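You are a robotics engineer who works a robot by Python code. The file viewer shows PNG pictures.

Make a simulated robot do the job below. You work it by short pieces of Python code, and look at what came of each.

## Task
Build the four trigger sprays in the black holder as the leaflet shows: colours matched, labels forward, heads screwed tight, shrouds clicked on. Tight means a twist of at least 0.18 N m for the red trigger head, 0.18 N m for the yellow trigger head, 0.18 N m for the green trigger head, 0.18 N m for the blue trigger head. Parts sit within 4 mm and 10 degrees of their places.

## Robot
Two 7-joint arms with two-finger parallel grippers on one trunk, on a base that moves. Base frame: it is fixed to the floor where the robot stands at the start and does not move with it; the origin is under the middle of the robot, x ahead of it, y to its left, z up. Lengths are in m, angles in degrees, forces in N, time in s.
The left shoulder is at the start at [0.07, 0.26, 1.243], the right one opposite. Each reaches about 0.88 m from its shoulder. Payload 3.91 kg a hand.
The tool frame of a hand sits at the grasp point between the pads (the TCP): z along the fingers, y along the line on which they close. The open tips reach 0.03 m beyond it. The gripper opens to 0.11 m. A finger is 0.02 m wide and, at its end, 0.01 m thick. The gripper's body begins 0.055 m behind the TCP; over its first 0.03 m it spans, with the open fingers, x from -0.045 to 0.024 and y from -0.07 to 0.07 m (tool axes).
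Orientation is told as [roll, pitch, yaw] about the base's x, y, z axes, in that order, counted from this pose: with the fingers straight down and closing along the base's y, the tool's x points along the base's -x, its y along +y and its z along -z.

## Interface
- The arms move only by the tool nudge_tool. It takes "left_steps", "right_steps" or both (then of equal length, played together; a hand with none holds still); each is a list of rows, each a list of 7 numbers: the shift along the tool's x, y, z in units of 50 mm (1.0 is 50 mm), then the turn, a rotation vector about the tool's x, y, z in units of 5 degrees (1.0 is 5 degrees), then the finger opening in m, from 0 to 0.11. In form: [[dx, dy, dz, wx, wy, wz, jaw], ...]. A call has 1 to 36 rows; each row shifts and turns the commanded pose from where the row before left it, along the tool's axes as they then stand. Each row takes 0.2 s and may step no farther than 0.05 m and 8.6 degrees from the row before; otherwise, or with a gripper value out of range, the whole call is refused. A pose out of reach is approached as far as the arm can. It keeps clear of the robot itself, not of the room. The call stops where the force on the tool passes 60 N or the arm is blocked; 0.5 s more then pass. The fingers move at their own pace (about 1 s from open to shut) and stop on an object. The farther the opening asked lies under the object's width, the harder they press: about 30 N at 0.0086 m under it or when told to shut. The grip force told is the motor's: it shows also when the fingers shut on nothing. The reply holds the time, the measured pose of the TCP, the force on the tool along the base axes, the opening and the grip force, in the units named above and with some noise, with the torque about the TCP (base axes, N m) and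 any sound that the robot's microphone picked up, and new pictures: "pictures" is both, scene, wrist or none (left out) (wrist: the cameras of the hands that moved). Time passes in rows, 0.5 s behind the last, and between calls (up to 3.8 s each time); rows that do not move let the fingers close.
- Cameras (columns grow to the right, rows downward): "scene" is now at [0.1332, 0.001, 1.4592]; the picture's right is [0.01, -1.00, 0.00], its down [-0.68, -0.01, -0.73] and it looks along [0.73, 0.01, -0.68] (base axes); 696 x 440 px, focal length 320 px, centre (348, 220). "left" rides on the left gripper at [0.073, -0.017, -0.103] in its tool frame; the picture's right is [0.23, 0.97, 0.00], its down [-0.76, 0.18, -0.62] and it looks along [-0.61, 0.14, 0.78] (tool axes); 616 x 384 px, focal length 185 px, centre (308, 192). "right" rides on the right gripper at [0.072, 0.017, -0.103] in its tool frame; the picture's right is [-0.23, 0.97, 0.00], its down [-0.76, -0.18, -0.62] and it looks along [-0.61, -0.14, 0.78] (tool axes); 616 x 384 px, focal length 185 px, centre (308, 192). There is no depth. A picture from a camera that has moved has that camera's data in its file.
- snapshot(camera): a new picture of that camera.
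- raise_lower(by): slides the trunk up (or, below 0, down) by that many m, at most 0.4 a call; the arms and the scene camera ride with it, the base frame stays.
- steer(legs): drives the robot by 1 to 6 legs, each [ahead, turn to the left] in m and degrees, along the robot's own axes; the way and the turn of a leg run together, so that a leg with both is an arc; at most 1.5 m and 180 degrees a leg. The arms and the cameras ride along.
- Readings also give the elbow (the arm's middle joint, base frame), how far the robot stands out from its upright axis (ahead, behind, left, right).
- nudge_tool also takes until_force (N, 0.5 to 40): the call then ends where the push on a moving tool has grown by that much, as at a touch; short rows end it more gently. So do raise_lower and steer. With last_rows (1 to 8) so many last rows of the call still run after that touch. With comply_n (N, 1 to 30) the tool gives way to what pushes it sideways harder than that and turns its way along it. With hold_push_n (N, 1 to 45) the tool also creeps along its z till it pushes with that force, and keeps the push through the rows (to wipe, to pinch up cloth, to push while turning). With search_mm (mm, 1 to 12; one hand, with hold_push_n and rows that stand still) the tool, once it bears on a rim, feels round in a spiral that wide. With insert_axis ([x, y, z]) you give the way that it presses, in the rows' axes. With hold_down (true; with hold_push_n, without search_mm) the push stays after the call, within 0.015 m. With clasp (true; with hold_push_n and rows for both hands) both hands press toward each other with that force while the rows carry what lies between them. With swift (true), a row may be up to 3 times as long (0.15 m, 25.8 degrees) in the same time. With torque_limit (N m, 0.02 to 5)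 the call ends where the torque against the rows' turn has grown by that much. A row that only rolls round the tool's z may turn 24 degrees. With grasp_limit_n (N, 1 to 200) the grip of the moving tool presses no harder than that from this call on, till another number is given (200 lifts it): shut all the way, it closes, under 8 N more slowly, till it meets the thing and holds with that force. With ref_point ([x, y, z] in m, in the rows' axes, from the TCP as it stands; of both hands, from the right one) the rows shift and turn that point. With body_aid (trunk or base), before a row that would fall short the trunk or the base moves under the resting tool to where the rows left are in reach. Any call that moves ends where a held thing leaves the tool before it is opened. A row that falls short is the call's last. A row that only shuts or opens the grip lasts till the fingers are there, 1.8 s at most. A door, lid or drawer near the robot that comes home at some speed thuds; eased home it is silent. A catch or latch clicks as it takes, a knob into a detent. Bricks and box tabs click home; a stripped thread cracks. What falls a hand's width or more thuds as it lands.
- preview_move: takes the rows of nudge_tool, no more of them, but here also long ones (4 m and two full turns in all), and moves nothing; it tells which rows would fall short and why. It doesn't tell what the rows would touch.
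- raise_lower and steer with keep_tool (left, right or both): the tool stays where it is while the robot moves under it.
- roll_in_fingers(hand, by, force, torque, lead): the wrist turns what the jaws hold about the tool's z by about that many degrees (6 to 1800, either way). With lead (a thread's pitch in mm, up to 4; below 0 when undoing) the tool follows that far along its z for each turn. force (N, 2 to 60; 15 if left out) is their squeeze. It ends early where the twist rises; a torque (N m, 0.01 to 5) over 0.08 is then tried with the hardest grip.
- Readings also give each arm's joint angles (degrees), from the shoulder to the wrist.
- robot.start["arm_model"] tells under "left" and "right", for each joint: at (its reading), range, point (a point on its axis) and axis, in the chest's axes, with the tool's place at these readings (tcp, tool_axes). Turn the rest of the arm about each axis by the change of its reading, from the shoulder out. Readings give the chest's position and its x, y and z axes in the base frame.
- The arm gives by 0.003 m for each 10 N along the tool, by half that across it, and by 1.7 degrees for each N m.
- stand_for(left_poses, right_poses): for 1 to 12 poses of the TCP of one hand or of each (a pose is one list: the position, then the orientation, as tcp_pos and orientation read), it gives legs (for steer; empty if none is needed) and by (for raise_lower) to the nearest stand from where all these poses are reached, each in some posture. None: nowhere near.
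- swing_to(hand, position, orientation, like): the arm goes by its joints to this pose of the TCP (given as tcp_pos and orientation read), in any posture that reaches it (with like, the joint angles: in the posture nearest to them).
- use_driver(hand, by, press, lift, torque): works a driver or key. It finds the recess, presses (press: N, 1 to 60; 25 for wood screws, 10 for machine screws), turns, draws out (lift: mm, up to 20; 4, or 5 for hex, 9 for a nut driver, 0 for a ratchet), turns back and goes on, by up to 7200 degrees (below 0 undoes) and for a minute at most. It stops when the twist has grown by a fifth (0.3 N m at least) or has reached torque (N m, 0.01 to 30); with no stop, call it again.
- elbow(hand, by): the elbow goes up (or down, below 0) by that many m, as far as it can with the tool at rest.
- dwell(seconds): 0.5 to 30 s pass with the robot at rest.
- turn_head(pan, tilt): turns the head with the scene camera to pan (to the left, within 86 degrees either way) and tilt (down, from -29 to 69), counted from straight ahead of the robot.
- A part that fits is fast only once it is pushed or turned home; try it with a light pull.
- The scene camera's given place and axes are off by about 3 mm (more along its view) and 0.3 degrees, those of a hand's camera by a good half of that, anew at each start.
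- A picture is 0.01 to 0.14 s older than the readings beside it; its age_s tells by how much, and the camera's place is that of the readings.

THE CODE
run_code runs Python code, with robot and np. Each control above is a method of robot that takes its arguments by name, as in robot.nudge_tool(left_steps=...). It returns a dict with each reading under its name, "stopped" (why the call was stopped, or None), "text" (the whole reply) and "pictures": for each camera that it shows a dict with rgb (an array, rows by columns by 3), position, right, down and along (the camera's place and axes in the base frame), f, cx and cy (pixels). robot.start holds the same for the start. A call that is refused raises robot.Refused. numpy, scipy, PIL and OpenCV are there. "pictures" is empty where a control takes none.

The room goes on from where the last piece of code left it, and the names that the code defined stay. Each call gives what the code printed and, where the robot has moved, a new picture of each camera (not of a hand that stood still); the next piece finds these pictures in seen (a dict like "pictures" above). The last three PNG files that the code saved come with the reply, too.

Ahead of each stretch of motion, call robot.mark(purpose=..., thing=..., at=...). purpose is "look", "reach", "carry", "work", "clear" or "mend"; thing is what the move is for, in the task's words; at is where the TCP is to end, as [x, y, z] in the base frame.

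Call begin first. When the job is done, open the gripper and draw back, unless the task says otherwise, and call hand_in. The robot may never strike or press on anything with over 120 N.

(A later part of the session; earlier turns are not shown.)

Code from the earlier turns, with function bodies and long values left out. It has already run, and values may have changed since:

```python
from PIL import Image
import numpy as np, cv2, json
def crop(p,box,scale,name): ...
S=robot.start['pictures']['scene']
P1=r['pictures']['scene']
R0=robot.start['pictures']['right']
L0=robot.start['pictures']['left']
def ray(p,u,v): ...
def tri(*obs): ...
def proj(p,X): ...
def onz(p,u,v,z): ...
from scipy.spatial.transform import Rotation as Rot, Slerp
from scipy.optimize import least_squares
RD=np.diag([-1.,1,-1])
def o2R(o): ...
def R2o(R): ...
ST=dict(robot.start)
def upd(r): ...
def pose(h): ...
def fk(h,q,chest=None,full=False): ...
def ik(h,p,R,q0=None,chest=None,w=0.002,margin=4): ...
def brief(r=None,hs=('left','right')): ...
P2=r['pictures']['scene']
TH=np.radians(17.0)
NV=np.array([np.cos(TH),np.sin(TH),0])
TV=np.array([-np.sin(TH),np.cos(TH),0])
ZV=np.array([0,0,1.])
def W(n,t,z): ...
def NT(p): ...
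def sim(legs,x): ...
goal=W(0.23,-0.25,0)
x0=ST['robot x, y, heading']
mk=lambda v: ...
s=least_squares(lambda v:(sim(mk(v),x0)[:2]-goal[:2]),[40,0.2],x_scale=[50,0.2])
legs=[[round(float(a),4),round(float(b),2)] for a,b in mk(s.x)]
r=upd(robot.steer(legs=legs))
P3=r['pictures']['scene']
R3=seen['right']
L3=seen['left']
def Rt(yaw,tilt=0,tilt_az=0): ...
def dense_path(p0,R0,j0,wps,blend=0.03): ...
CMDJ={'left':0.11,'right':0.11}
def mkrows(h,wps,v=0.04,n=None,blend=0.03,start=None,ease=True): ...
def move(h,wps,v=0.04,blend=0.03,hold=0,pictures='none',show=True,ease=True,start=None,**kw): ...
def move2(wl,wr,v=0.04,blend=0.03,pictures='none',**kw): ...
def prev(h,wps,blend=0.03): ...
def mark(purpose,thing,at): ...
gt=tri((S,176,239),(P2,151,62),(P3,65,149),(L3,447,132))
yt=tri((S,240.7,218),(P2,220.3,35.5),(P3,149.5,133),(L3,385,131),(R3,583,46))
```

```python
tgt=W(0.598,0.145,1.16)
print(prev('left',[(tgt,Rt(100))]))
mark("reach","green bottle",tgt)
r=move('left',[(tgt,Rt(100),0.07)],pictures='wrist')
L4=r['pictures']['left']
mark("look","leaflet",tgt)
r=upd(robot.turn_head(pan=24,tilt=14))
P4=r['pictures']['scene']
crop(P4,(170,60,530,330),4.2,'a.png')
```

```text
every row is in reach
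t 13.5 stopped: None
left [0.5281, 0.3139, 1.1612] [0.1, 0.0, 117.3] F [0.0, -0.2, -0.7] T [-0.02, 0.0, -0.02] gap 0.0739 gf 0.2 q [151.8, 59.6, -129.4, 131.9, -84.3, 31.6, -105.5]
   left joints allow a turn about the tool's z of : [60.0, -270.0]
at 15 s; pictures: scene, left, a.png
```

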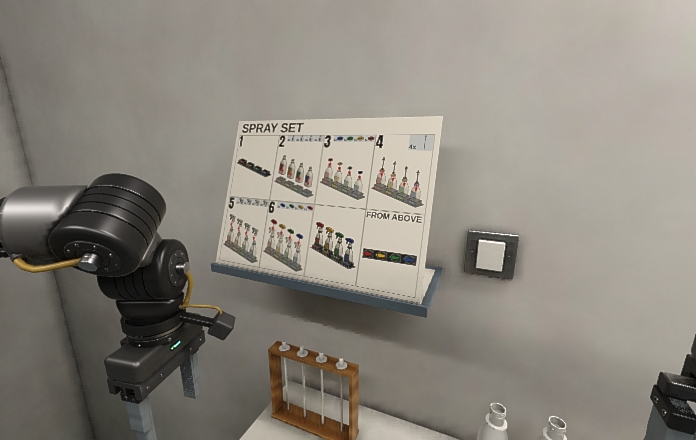

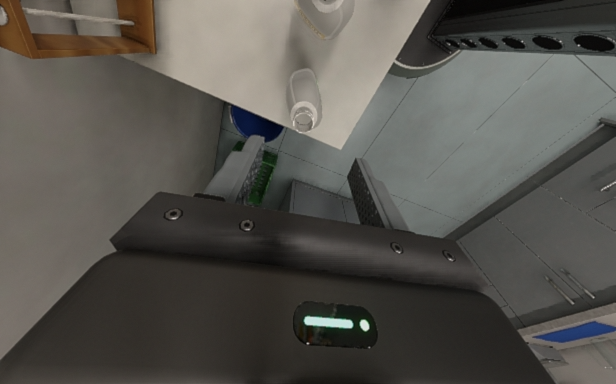

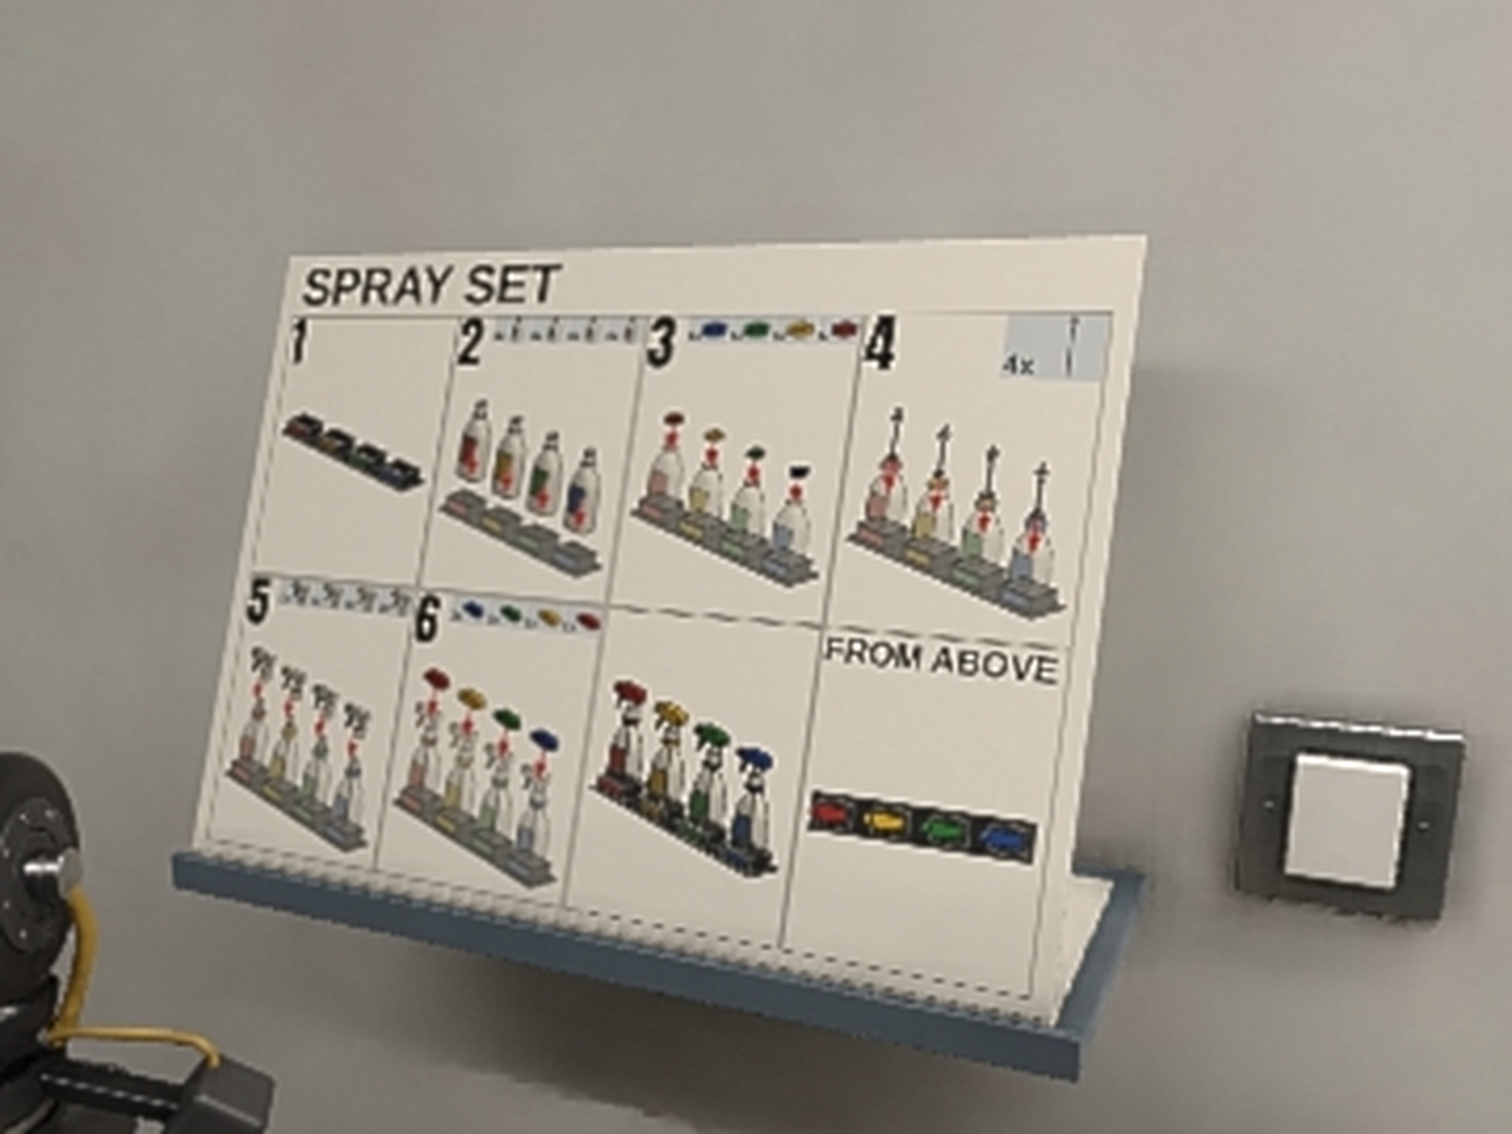

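```python
def snap(cam,n=4):
    ps=[robot.snapshot(camera=cam)['pictures'][cam] for _ in range(n)]
    p=dict(ps[-1]);p['f32']=np.mean([q['rgb'].astype(np.float32) for q in ps],0);p['rgb']=np.clip(p['f32']+.5,0,255).astype(np.uint8)
    for k in('position','right','down','along'): p[k]=np.mean([q[k] for q in ps],0)
    return p
P4=snap('scene',6);L4=snap('left')
crop(P4,(270,130,440,215),9,'a.png')
crop(P4,(215,195,430,300),7,'b.png')
crop(P4,(250,330,390,440),8,'c.png')
for nm,o in dict(ledgeR_top=[(S,309,60),(P1,431,268),(P4,427,308)],ledgeL_top=[(P1,236,265),(P4,211,263.5),(S,62,81)],topR=[(P1,422,136.5),(P4,443,116)],switch=[(P1,450.5,232),(P4,491,255),(S,329,16)]).items():
    X=tri(*o);print(nm,NT(X[0]),X[1])
```

```text
ledgeR_top [ 0.8063 -0.1549  1.261 ] [array([-0.1, -0.6]), array([-0.1,  0.4]), array([0.1, 0.1])]
ledgeL_top [0.814  0.2792 1.2592] [array([ 0.2, -0.6]), array([0.1, 0.6]), array([-0.5,  0.1])]
topR [ 0.9269 -0.143   1.5428] [array([-0.1,  0.5]), array([ 0.1, -0.7])]
switch [ 0.9745 -0.2385  1.3009] [array([0.4, 0.1]), array([-0.3, -0.6]), array([-0.2,  0.4])]
at 15 s; pictures: a.png, b.png, c.png
```

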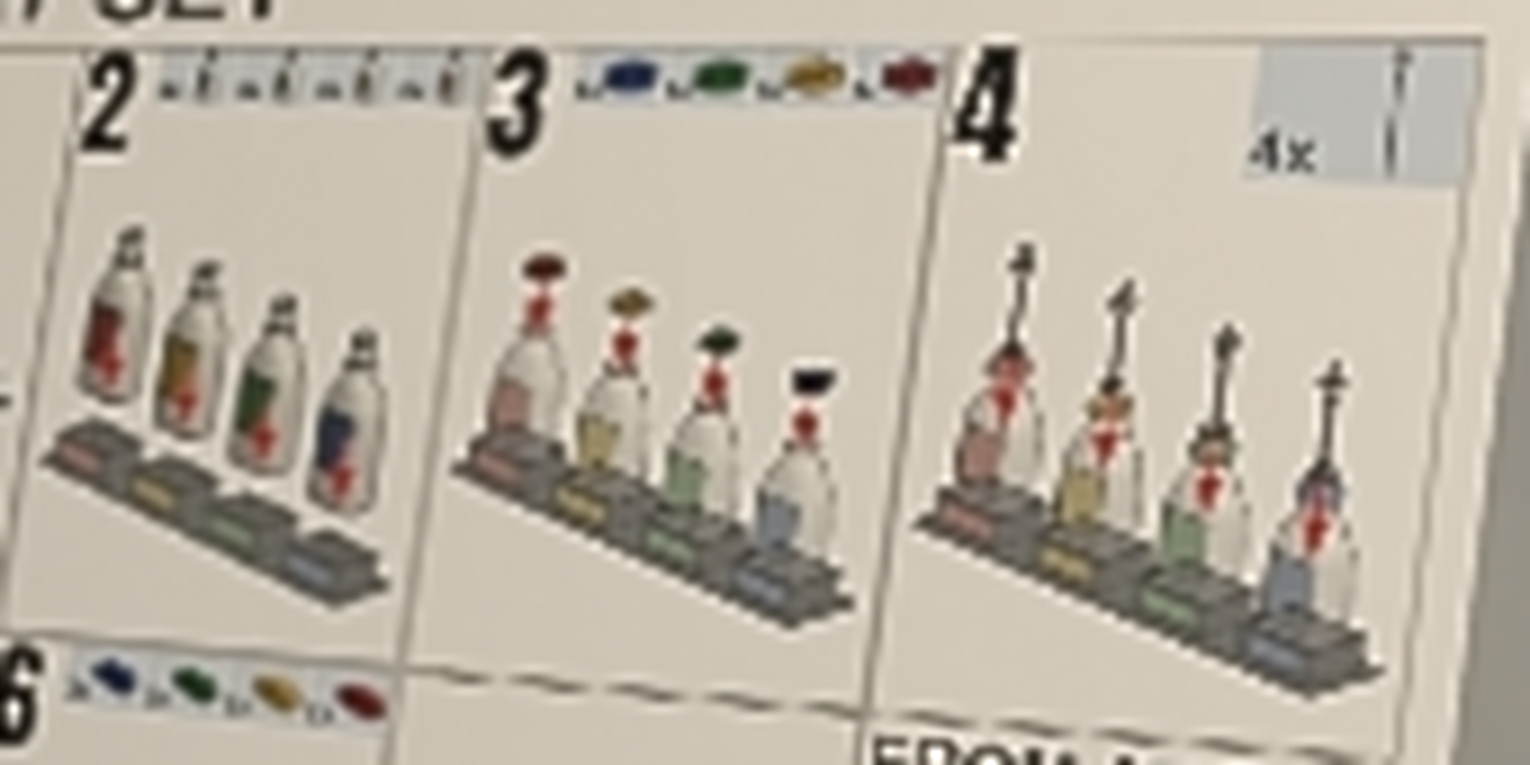

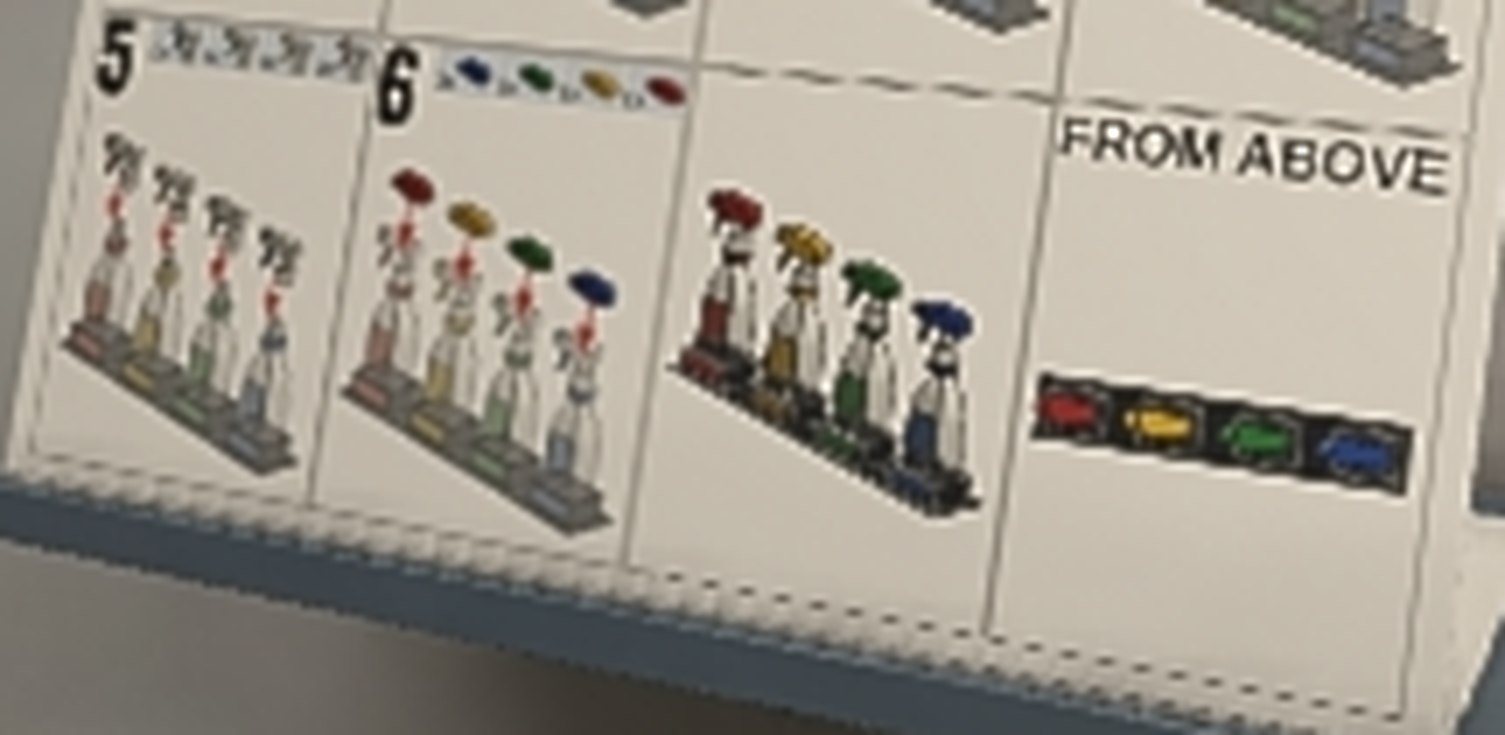

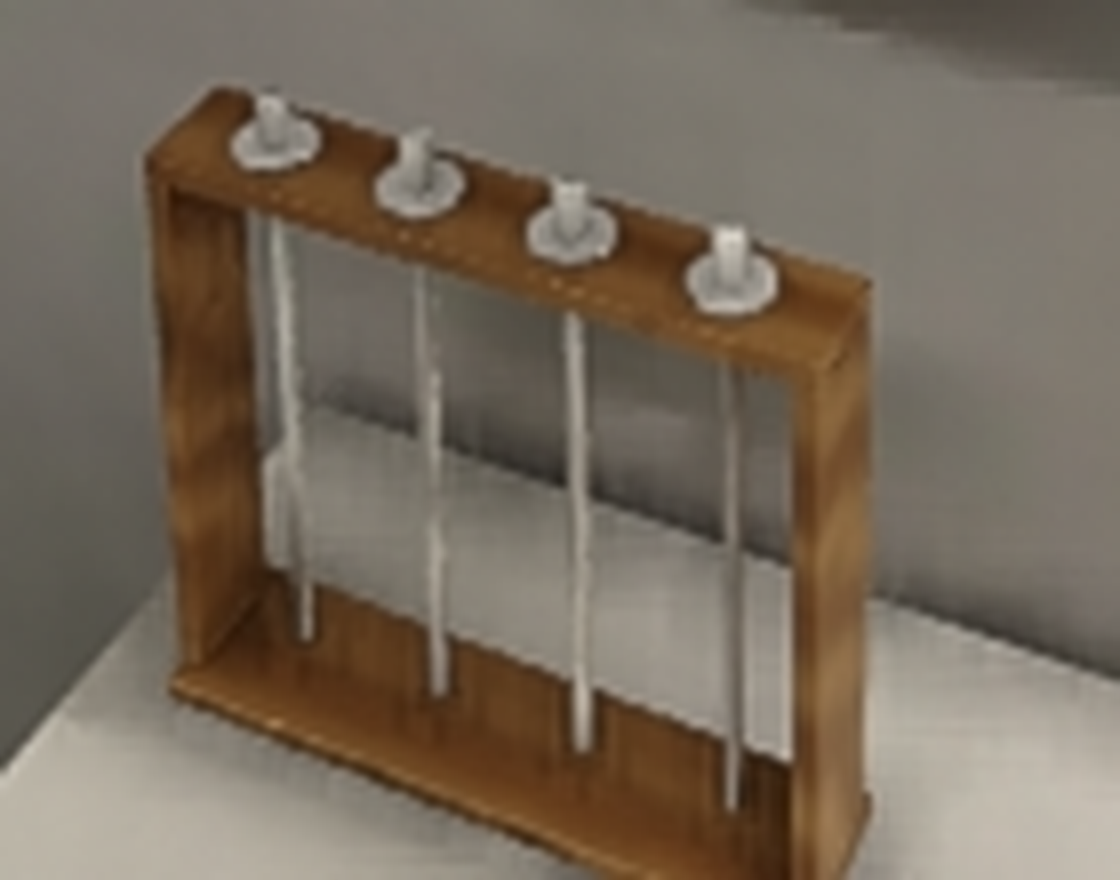

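```python
mark("look","parts on the table",pose('left')[0])
r=upd(robot.turn_head(pan=3,tilt=48))
P5=snap('scene',6);R5=snap('right',4)
crop(P5,(230,130,540,360),5,'a.png')
crop(P5,(0,60,300,360),4,'b.png')
crop(R5,(220,0,616,220),4,'c.png')
```

```text
at 17 s; pictures: scene, a.png, b.png, c.png
```

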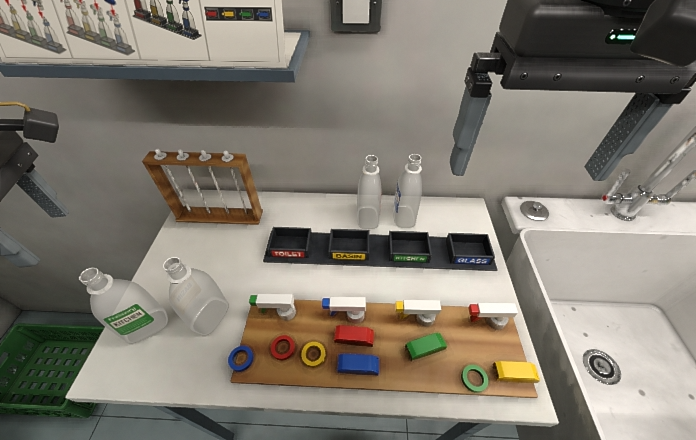

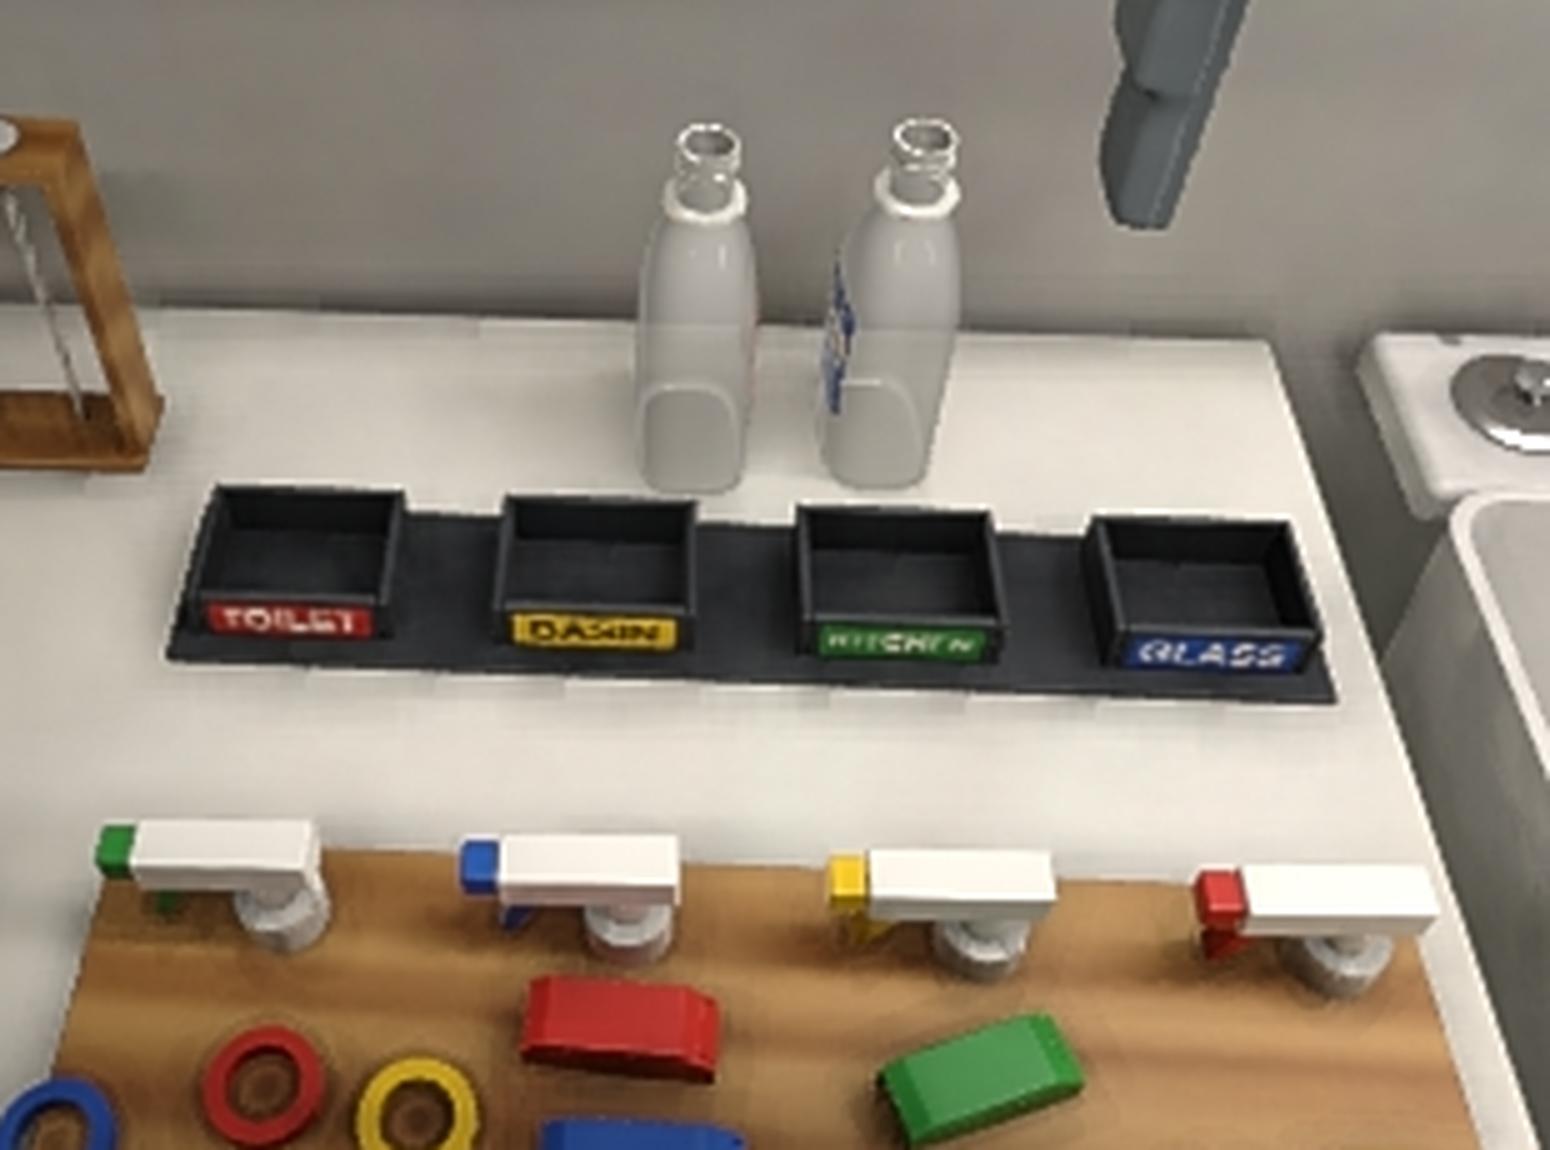

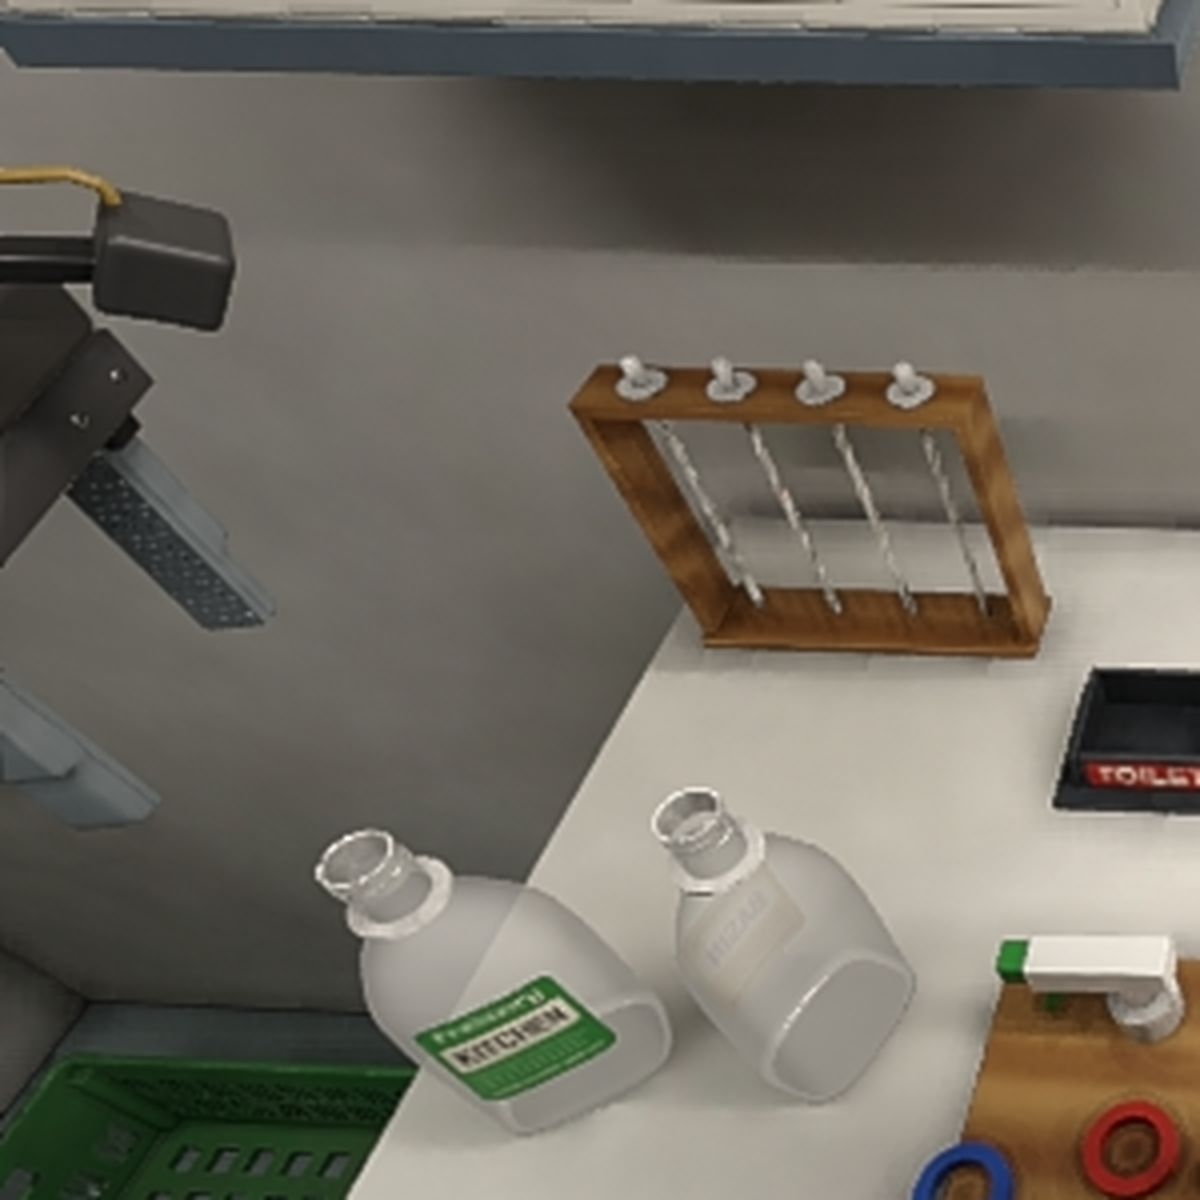

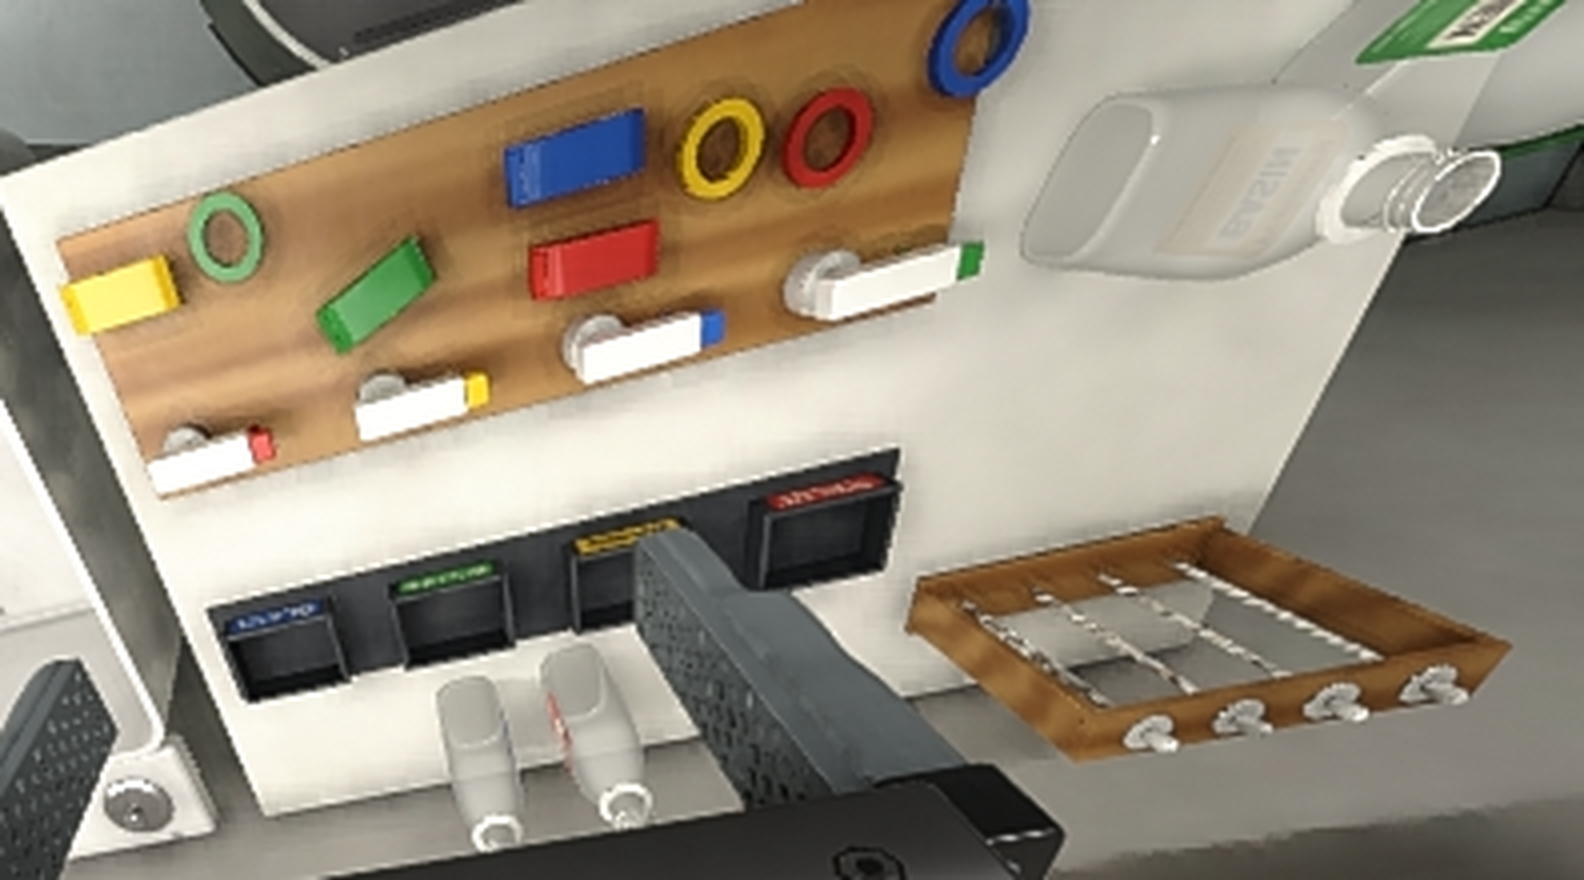

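```python
from scipy import ndimage as ndi
def cscore(rgb,c):
    a=rgb.astype(np.float32);r,g,b=a[...,0],a[...,1],a[...,2];s=r+g+b+30
    if c=='red': return (r-1.35*np.maximum(g,b))/s*3
    if c=='green': return (g-np.maximum(r,b))/s*3
    if c=='blue': return (b-np.maximum(r,g))/s*3
    if c=='yellow': return (np.minimum(r,g*1.15)-2.0*b)/s*3
THR=dict(red=0.42,green=0.1,blue=0.15,yellow=0.62)
def blob(p,uv,c,rad,U=4,thr=None,hull=True):
    H,Wd=p['rgb'].shape[:2]
    x0,y0=int(uv[0]-rad-5),int(uv[1]-rad-5);x1,y1=int(uv[0]+rad+6),int(uv[1]+rad+6)
    x0=max(x0,0);y0=max(y0,0);x1=min(x1,Wd);y1=min(y1,H)
    if x1-x0<8 or y1-y0<8: return None
    im=cv2.resize(p['rgb'][y0:y1,x0:x1],None,fx=U,fy=U,interpolation=cv2.INTER_CUBIC)
    m=cscore(im,c)>(THR[c] if thr is None else thr)
    m=ndi.binary_closing(m,iterations=2)
    lab,n=ndi.label(m);best=None
    for i in range(1,n+1):
        ys,xs=np.nonzero(lab==i)
        if len(xs)<U*U*6: continue
        hl=cv2.convexHull(np.stack([xs,ys],1).astype(np.int32));M=cv2.moments(hl)
        if M['m00']<1: continue
        cxy=np.array([(M['m10']/M['m00']+.5)/U+x0,(M['m01']/M['m00']+.5)/U+y0]);d=np.linalg.norm(cxy-uv)
        if xs.min()<=2 or ys.min()<=2 or xs.max()>=m.shape[1]-3 or ys.max()>=m.shape[0]-3: continue
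        if best is None or d<best[0]: best=(d,cxy,M['m00']/U/U,(hl[:,0]+.5)/U+[x0,y0])
    return best
IM=dict(S=(S,'scene',0),P1=(P1,'scene',0),P2=(P2,'scene',0),R0=(R0,'right',0),L0=(L0,'left',0),P3=(P3,'scene',1),P4=(P4,'scene',1),P5=(P5,'scene',1),R5=(R5,'right',1),L3=(L3,'left',1),L4=(L4,'left',1))
F={}
for c,(u,v) in dict(blue=(241,358),red=(283,347),yellow=(313.5,353.5),green=(475,377.5)).items(): F['ring_'+c]=(onz(P5,u,v,0.868),c,0.024)
for c,(u,v) in dict(blue=(358.5,363.5),red=(354.5,336),yellow=(517,371.5),green=(426,346)).items(): F['shr_'+c]=(onz(P5,u,v,0.873),c,0.042)
for c,(u,v) in dict(red=(288,254),yellow=(349,256.3),green=(410,258.5),blue=(472.5,261)).items(): F['lab_'+c]=(onz(P5,u,v,0.878),c,0.036)
OBS={}
tiles=[]
for k,(p,cam,b) in IM.items():
    im=cv2.resize(p['rgb'],None,fx=2,fy=2,interpolation=cv2.INTER_CUBIC).copy()
    for f,(X,c,sz) in F.items():
        z=(X-p['position'])@p['along']
        if z<0.05: continue
        uv=proj(p,X);bl=blob(p,uv,c,sz*p['f']/z*1.35)
        if bl is not None and bl[0]<6:
            OBS[(k,f)]=bl[1];cv2.polylines(im,[(bl[3]*2).astype(np.int32)],True,(255,0,255),1)
    tiles.append((k,im))
for k in IM: print(k,[f for (kk,f) in OBS if kk==k])
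T=dict(tiles)
Image.fromarray(np.vstack([T['S'][340:660,500:1100],T['P2'][0:320,500:1100],T['P5'][480:800,460:1060]])).resize((900,1440)).save('a.png')
Image.fromarray(np.vstack([T['R0'][200:460,400:1000],T['L0'][220:480,200:800],T['R5'][0:360,420:1020],T['L3'][0:360,180:780]])).resize((900,1860)).save('b.png')
```

```text
S ['ring_blue', 'ring_red', 'ring_yellow', 'ring_green', 'shr_blue', 'shr_red', 'shr_yellow', 'shr_green', 'lab_red', 'lab_yellow', 'lab_green']
P1 ['lab_yellow']
P2 ['ring_blue', 'ring_red', 'ring_yellow', 'ring_green', 'shr_blue', 'shr_red', 'shr_yellow', 'shr_green', 'lab_red', 'lab_yellow', 'lab_green', 'lab_blue']
R0 ['ring_blue', 'ring_yellow', 'ring_green', 'shr_blue', 'shr_red', 'shr_yellow', 'shr_green', 'lab_yellow', 'lab_green']
L0 ['ring_blue', 'ring_red', 'ring_yellow', 'ring_green', 'shr_yellow', 'lab_red', 'lab_yellow']
P3 ['ring_blue', 'ring_red', 'ring_yellow', 'ring_green', 'shr_blue', 'shr_red', 'shr_yellow', 'shr_green', 'lab_red', 'lab_yellow', 'lab_green', 'lab_blue']
P4 []
P5 ['ring_blue', 'ring_red', 'ring_yellow', 'ring_green', 'shr_blue', 'shr_red', 'shr_yellow', 'shr_green', 'lab_red', 'lab_yellow', 'lab_green', 'lab_blue']
R5 ['ring_red', 'ring_yellow', 'ring_green', 'shr_blue', 'shr_red', 'shr_green', 'lab_red', 'lab_green', 'lab_blue']
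L3 ['ring_blue', 'ring_red', 'ring_yellow', 'shr_blue', 'shr_red', 'shr_green', 'lab_green', 'lab_blue']
L4 []
at 17 s; pictures: a.png, b.png
```

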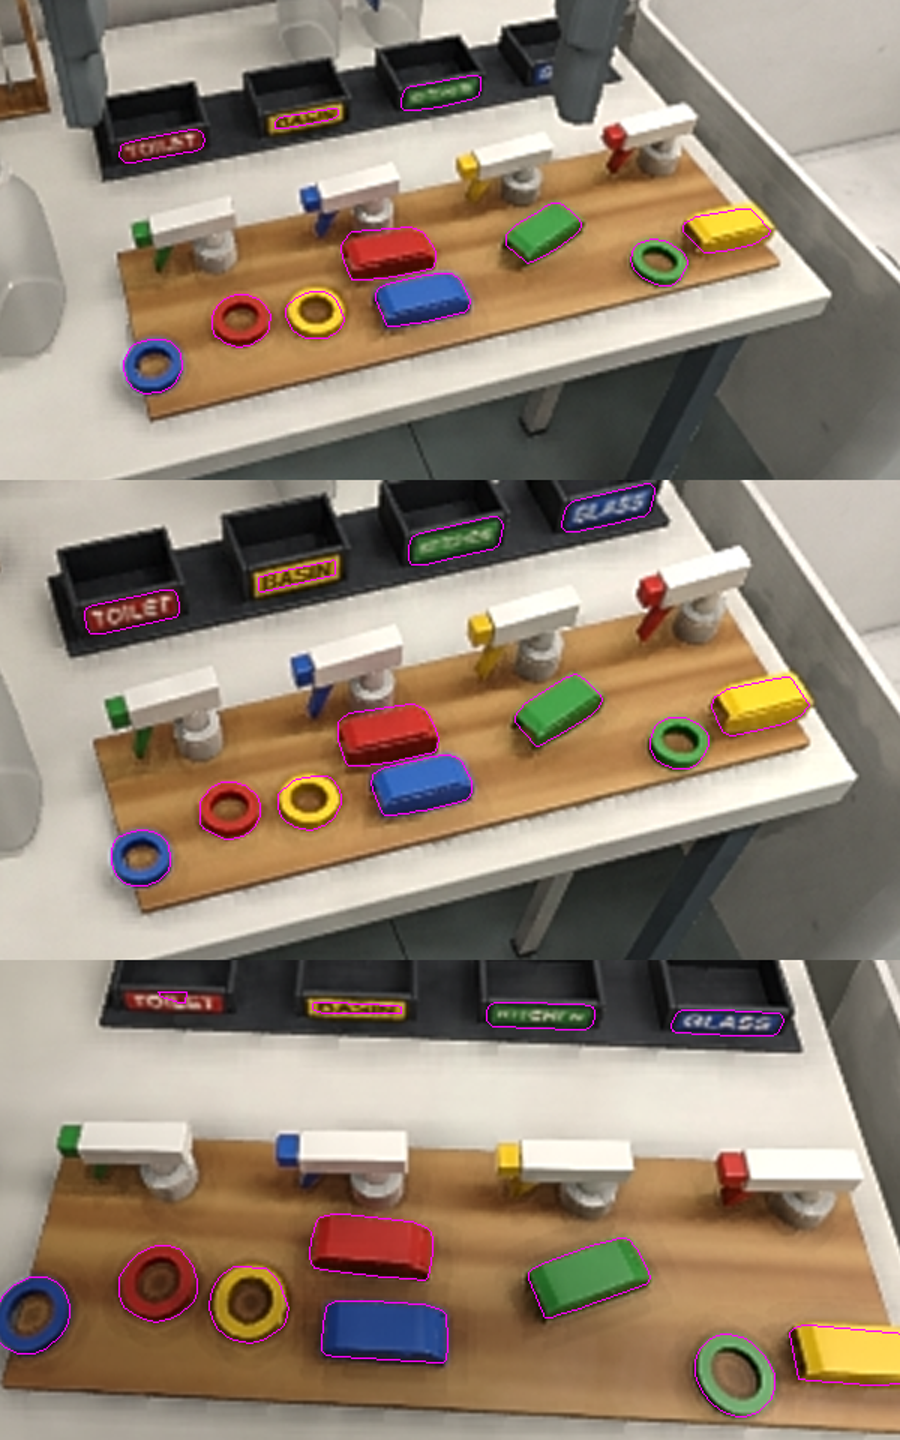

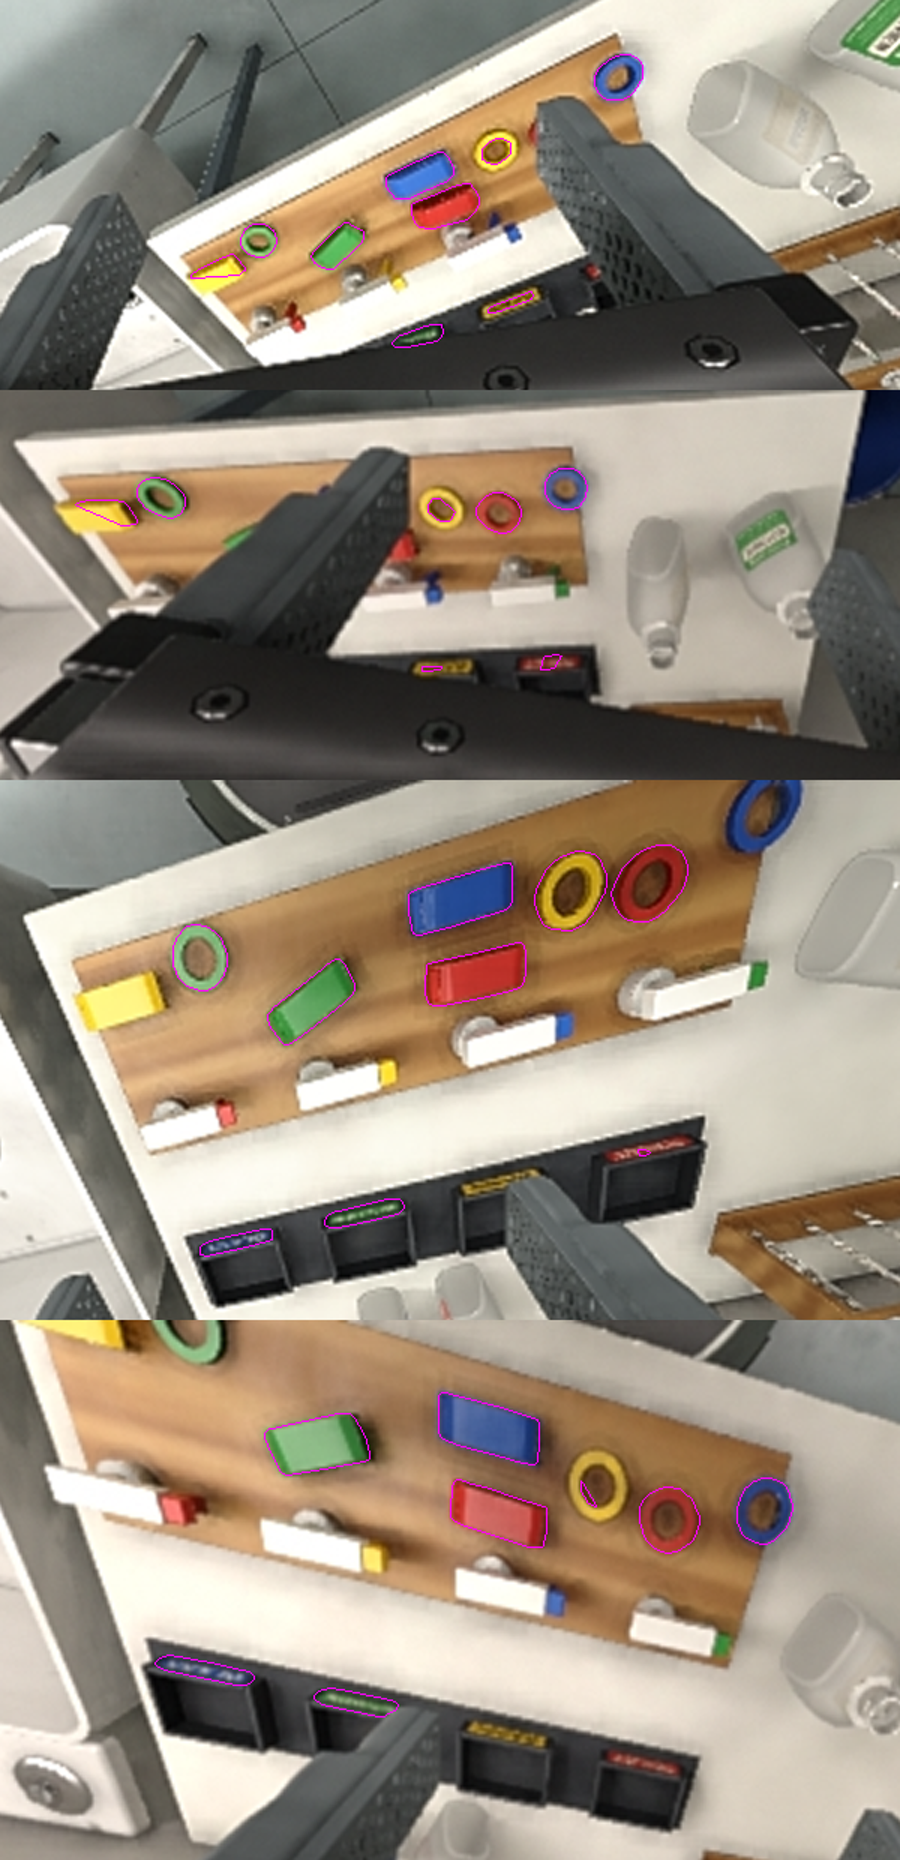

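```python
crop(L4,(260,0,380,160),9,'a.png')
crop(L3,(310,40,480,240),7,'b.png')
crop(P5,(50,360,570,440),3,'c.png')
```

```text
at 17 s; pictures: a.png, b.png, c.png
```

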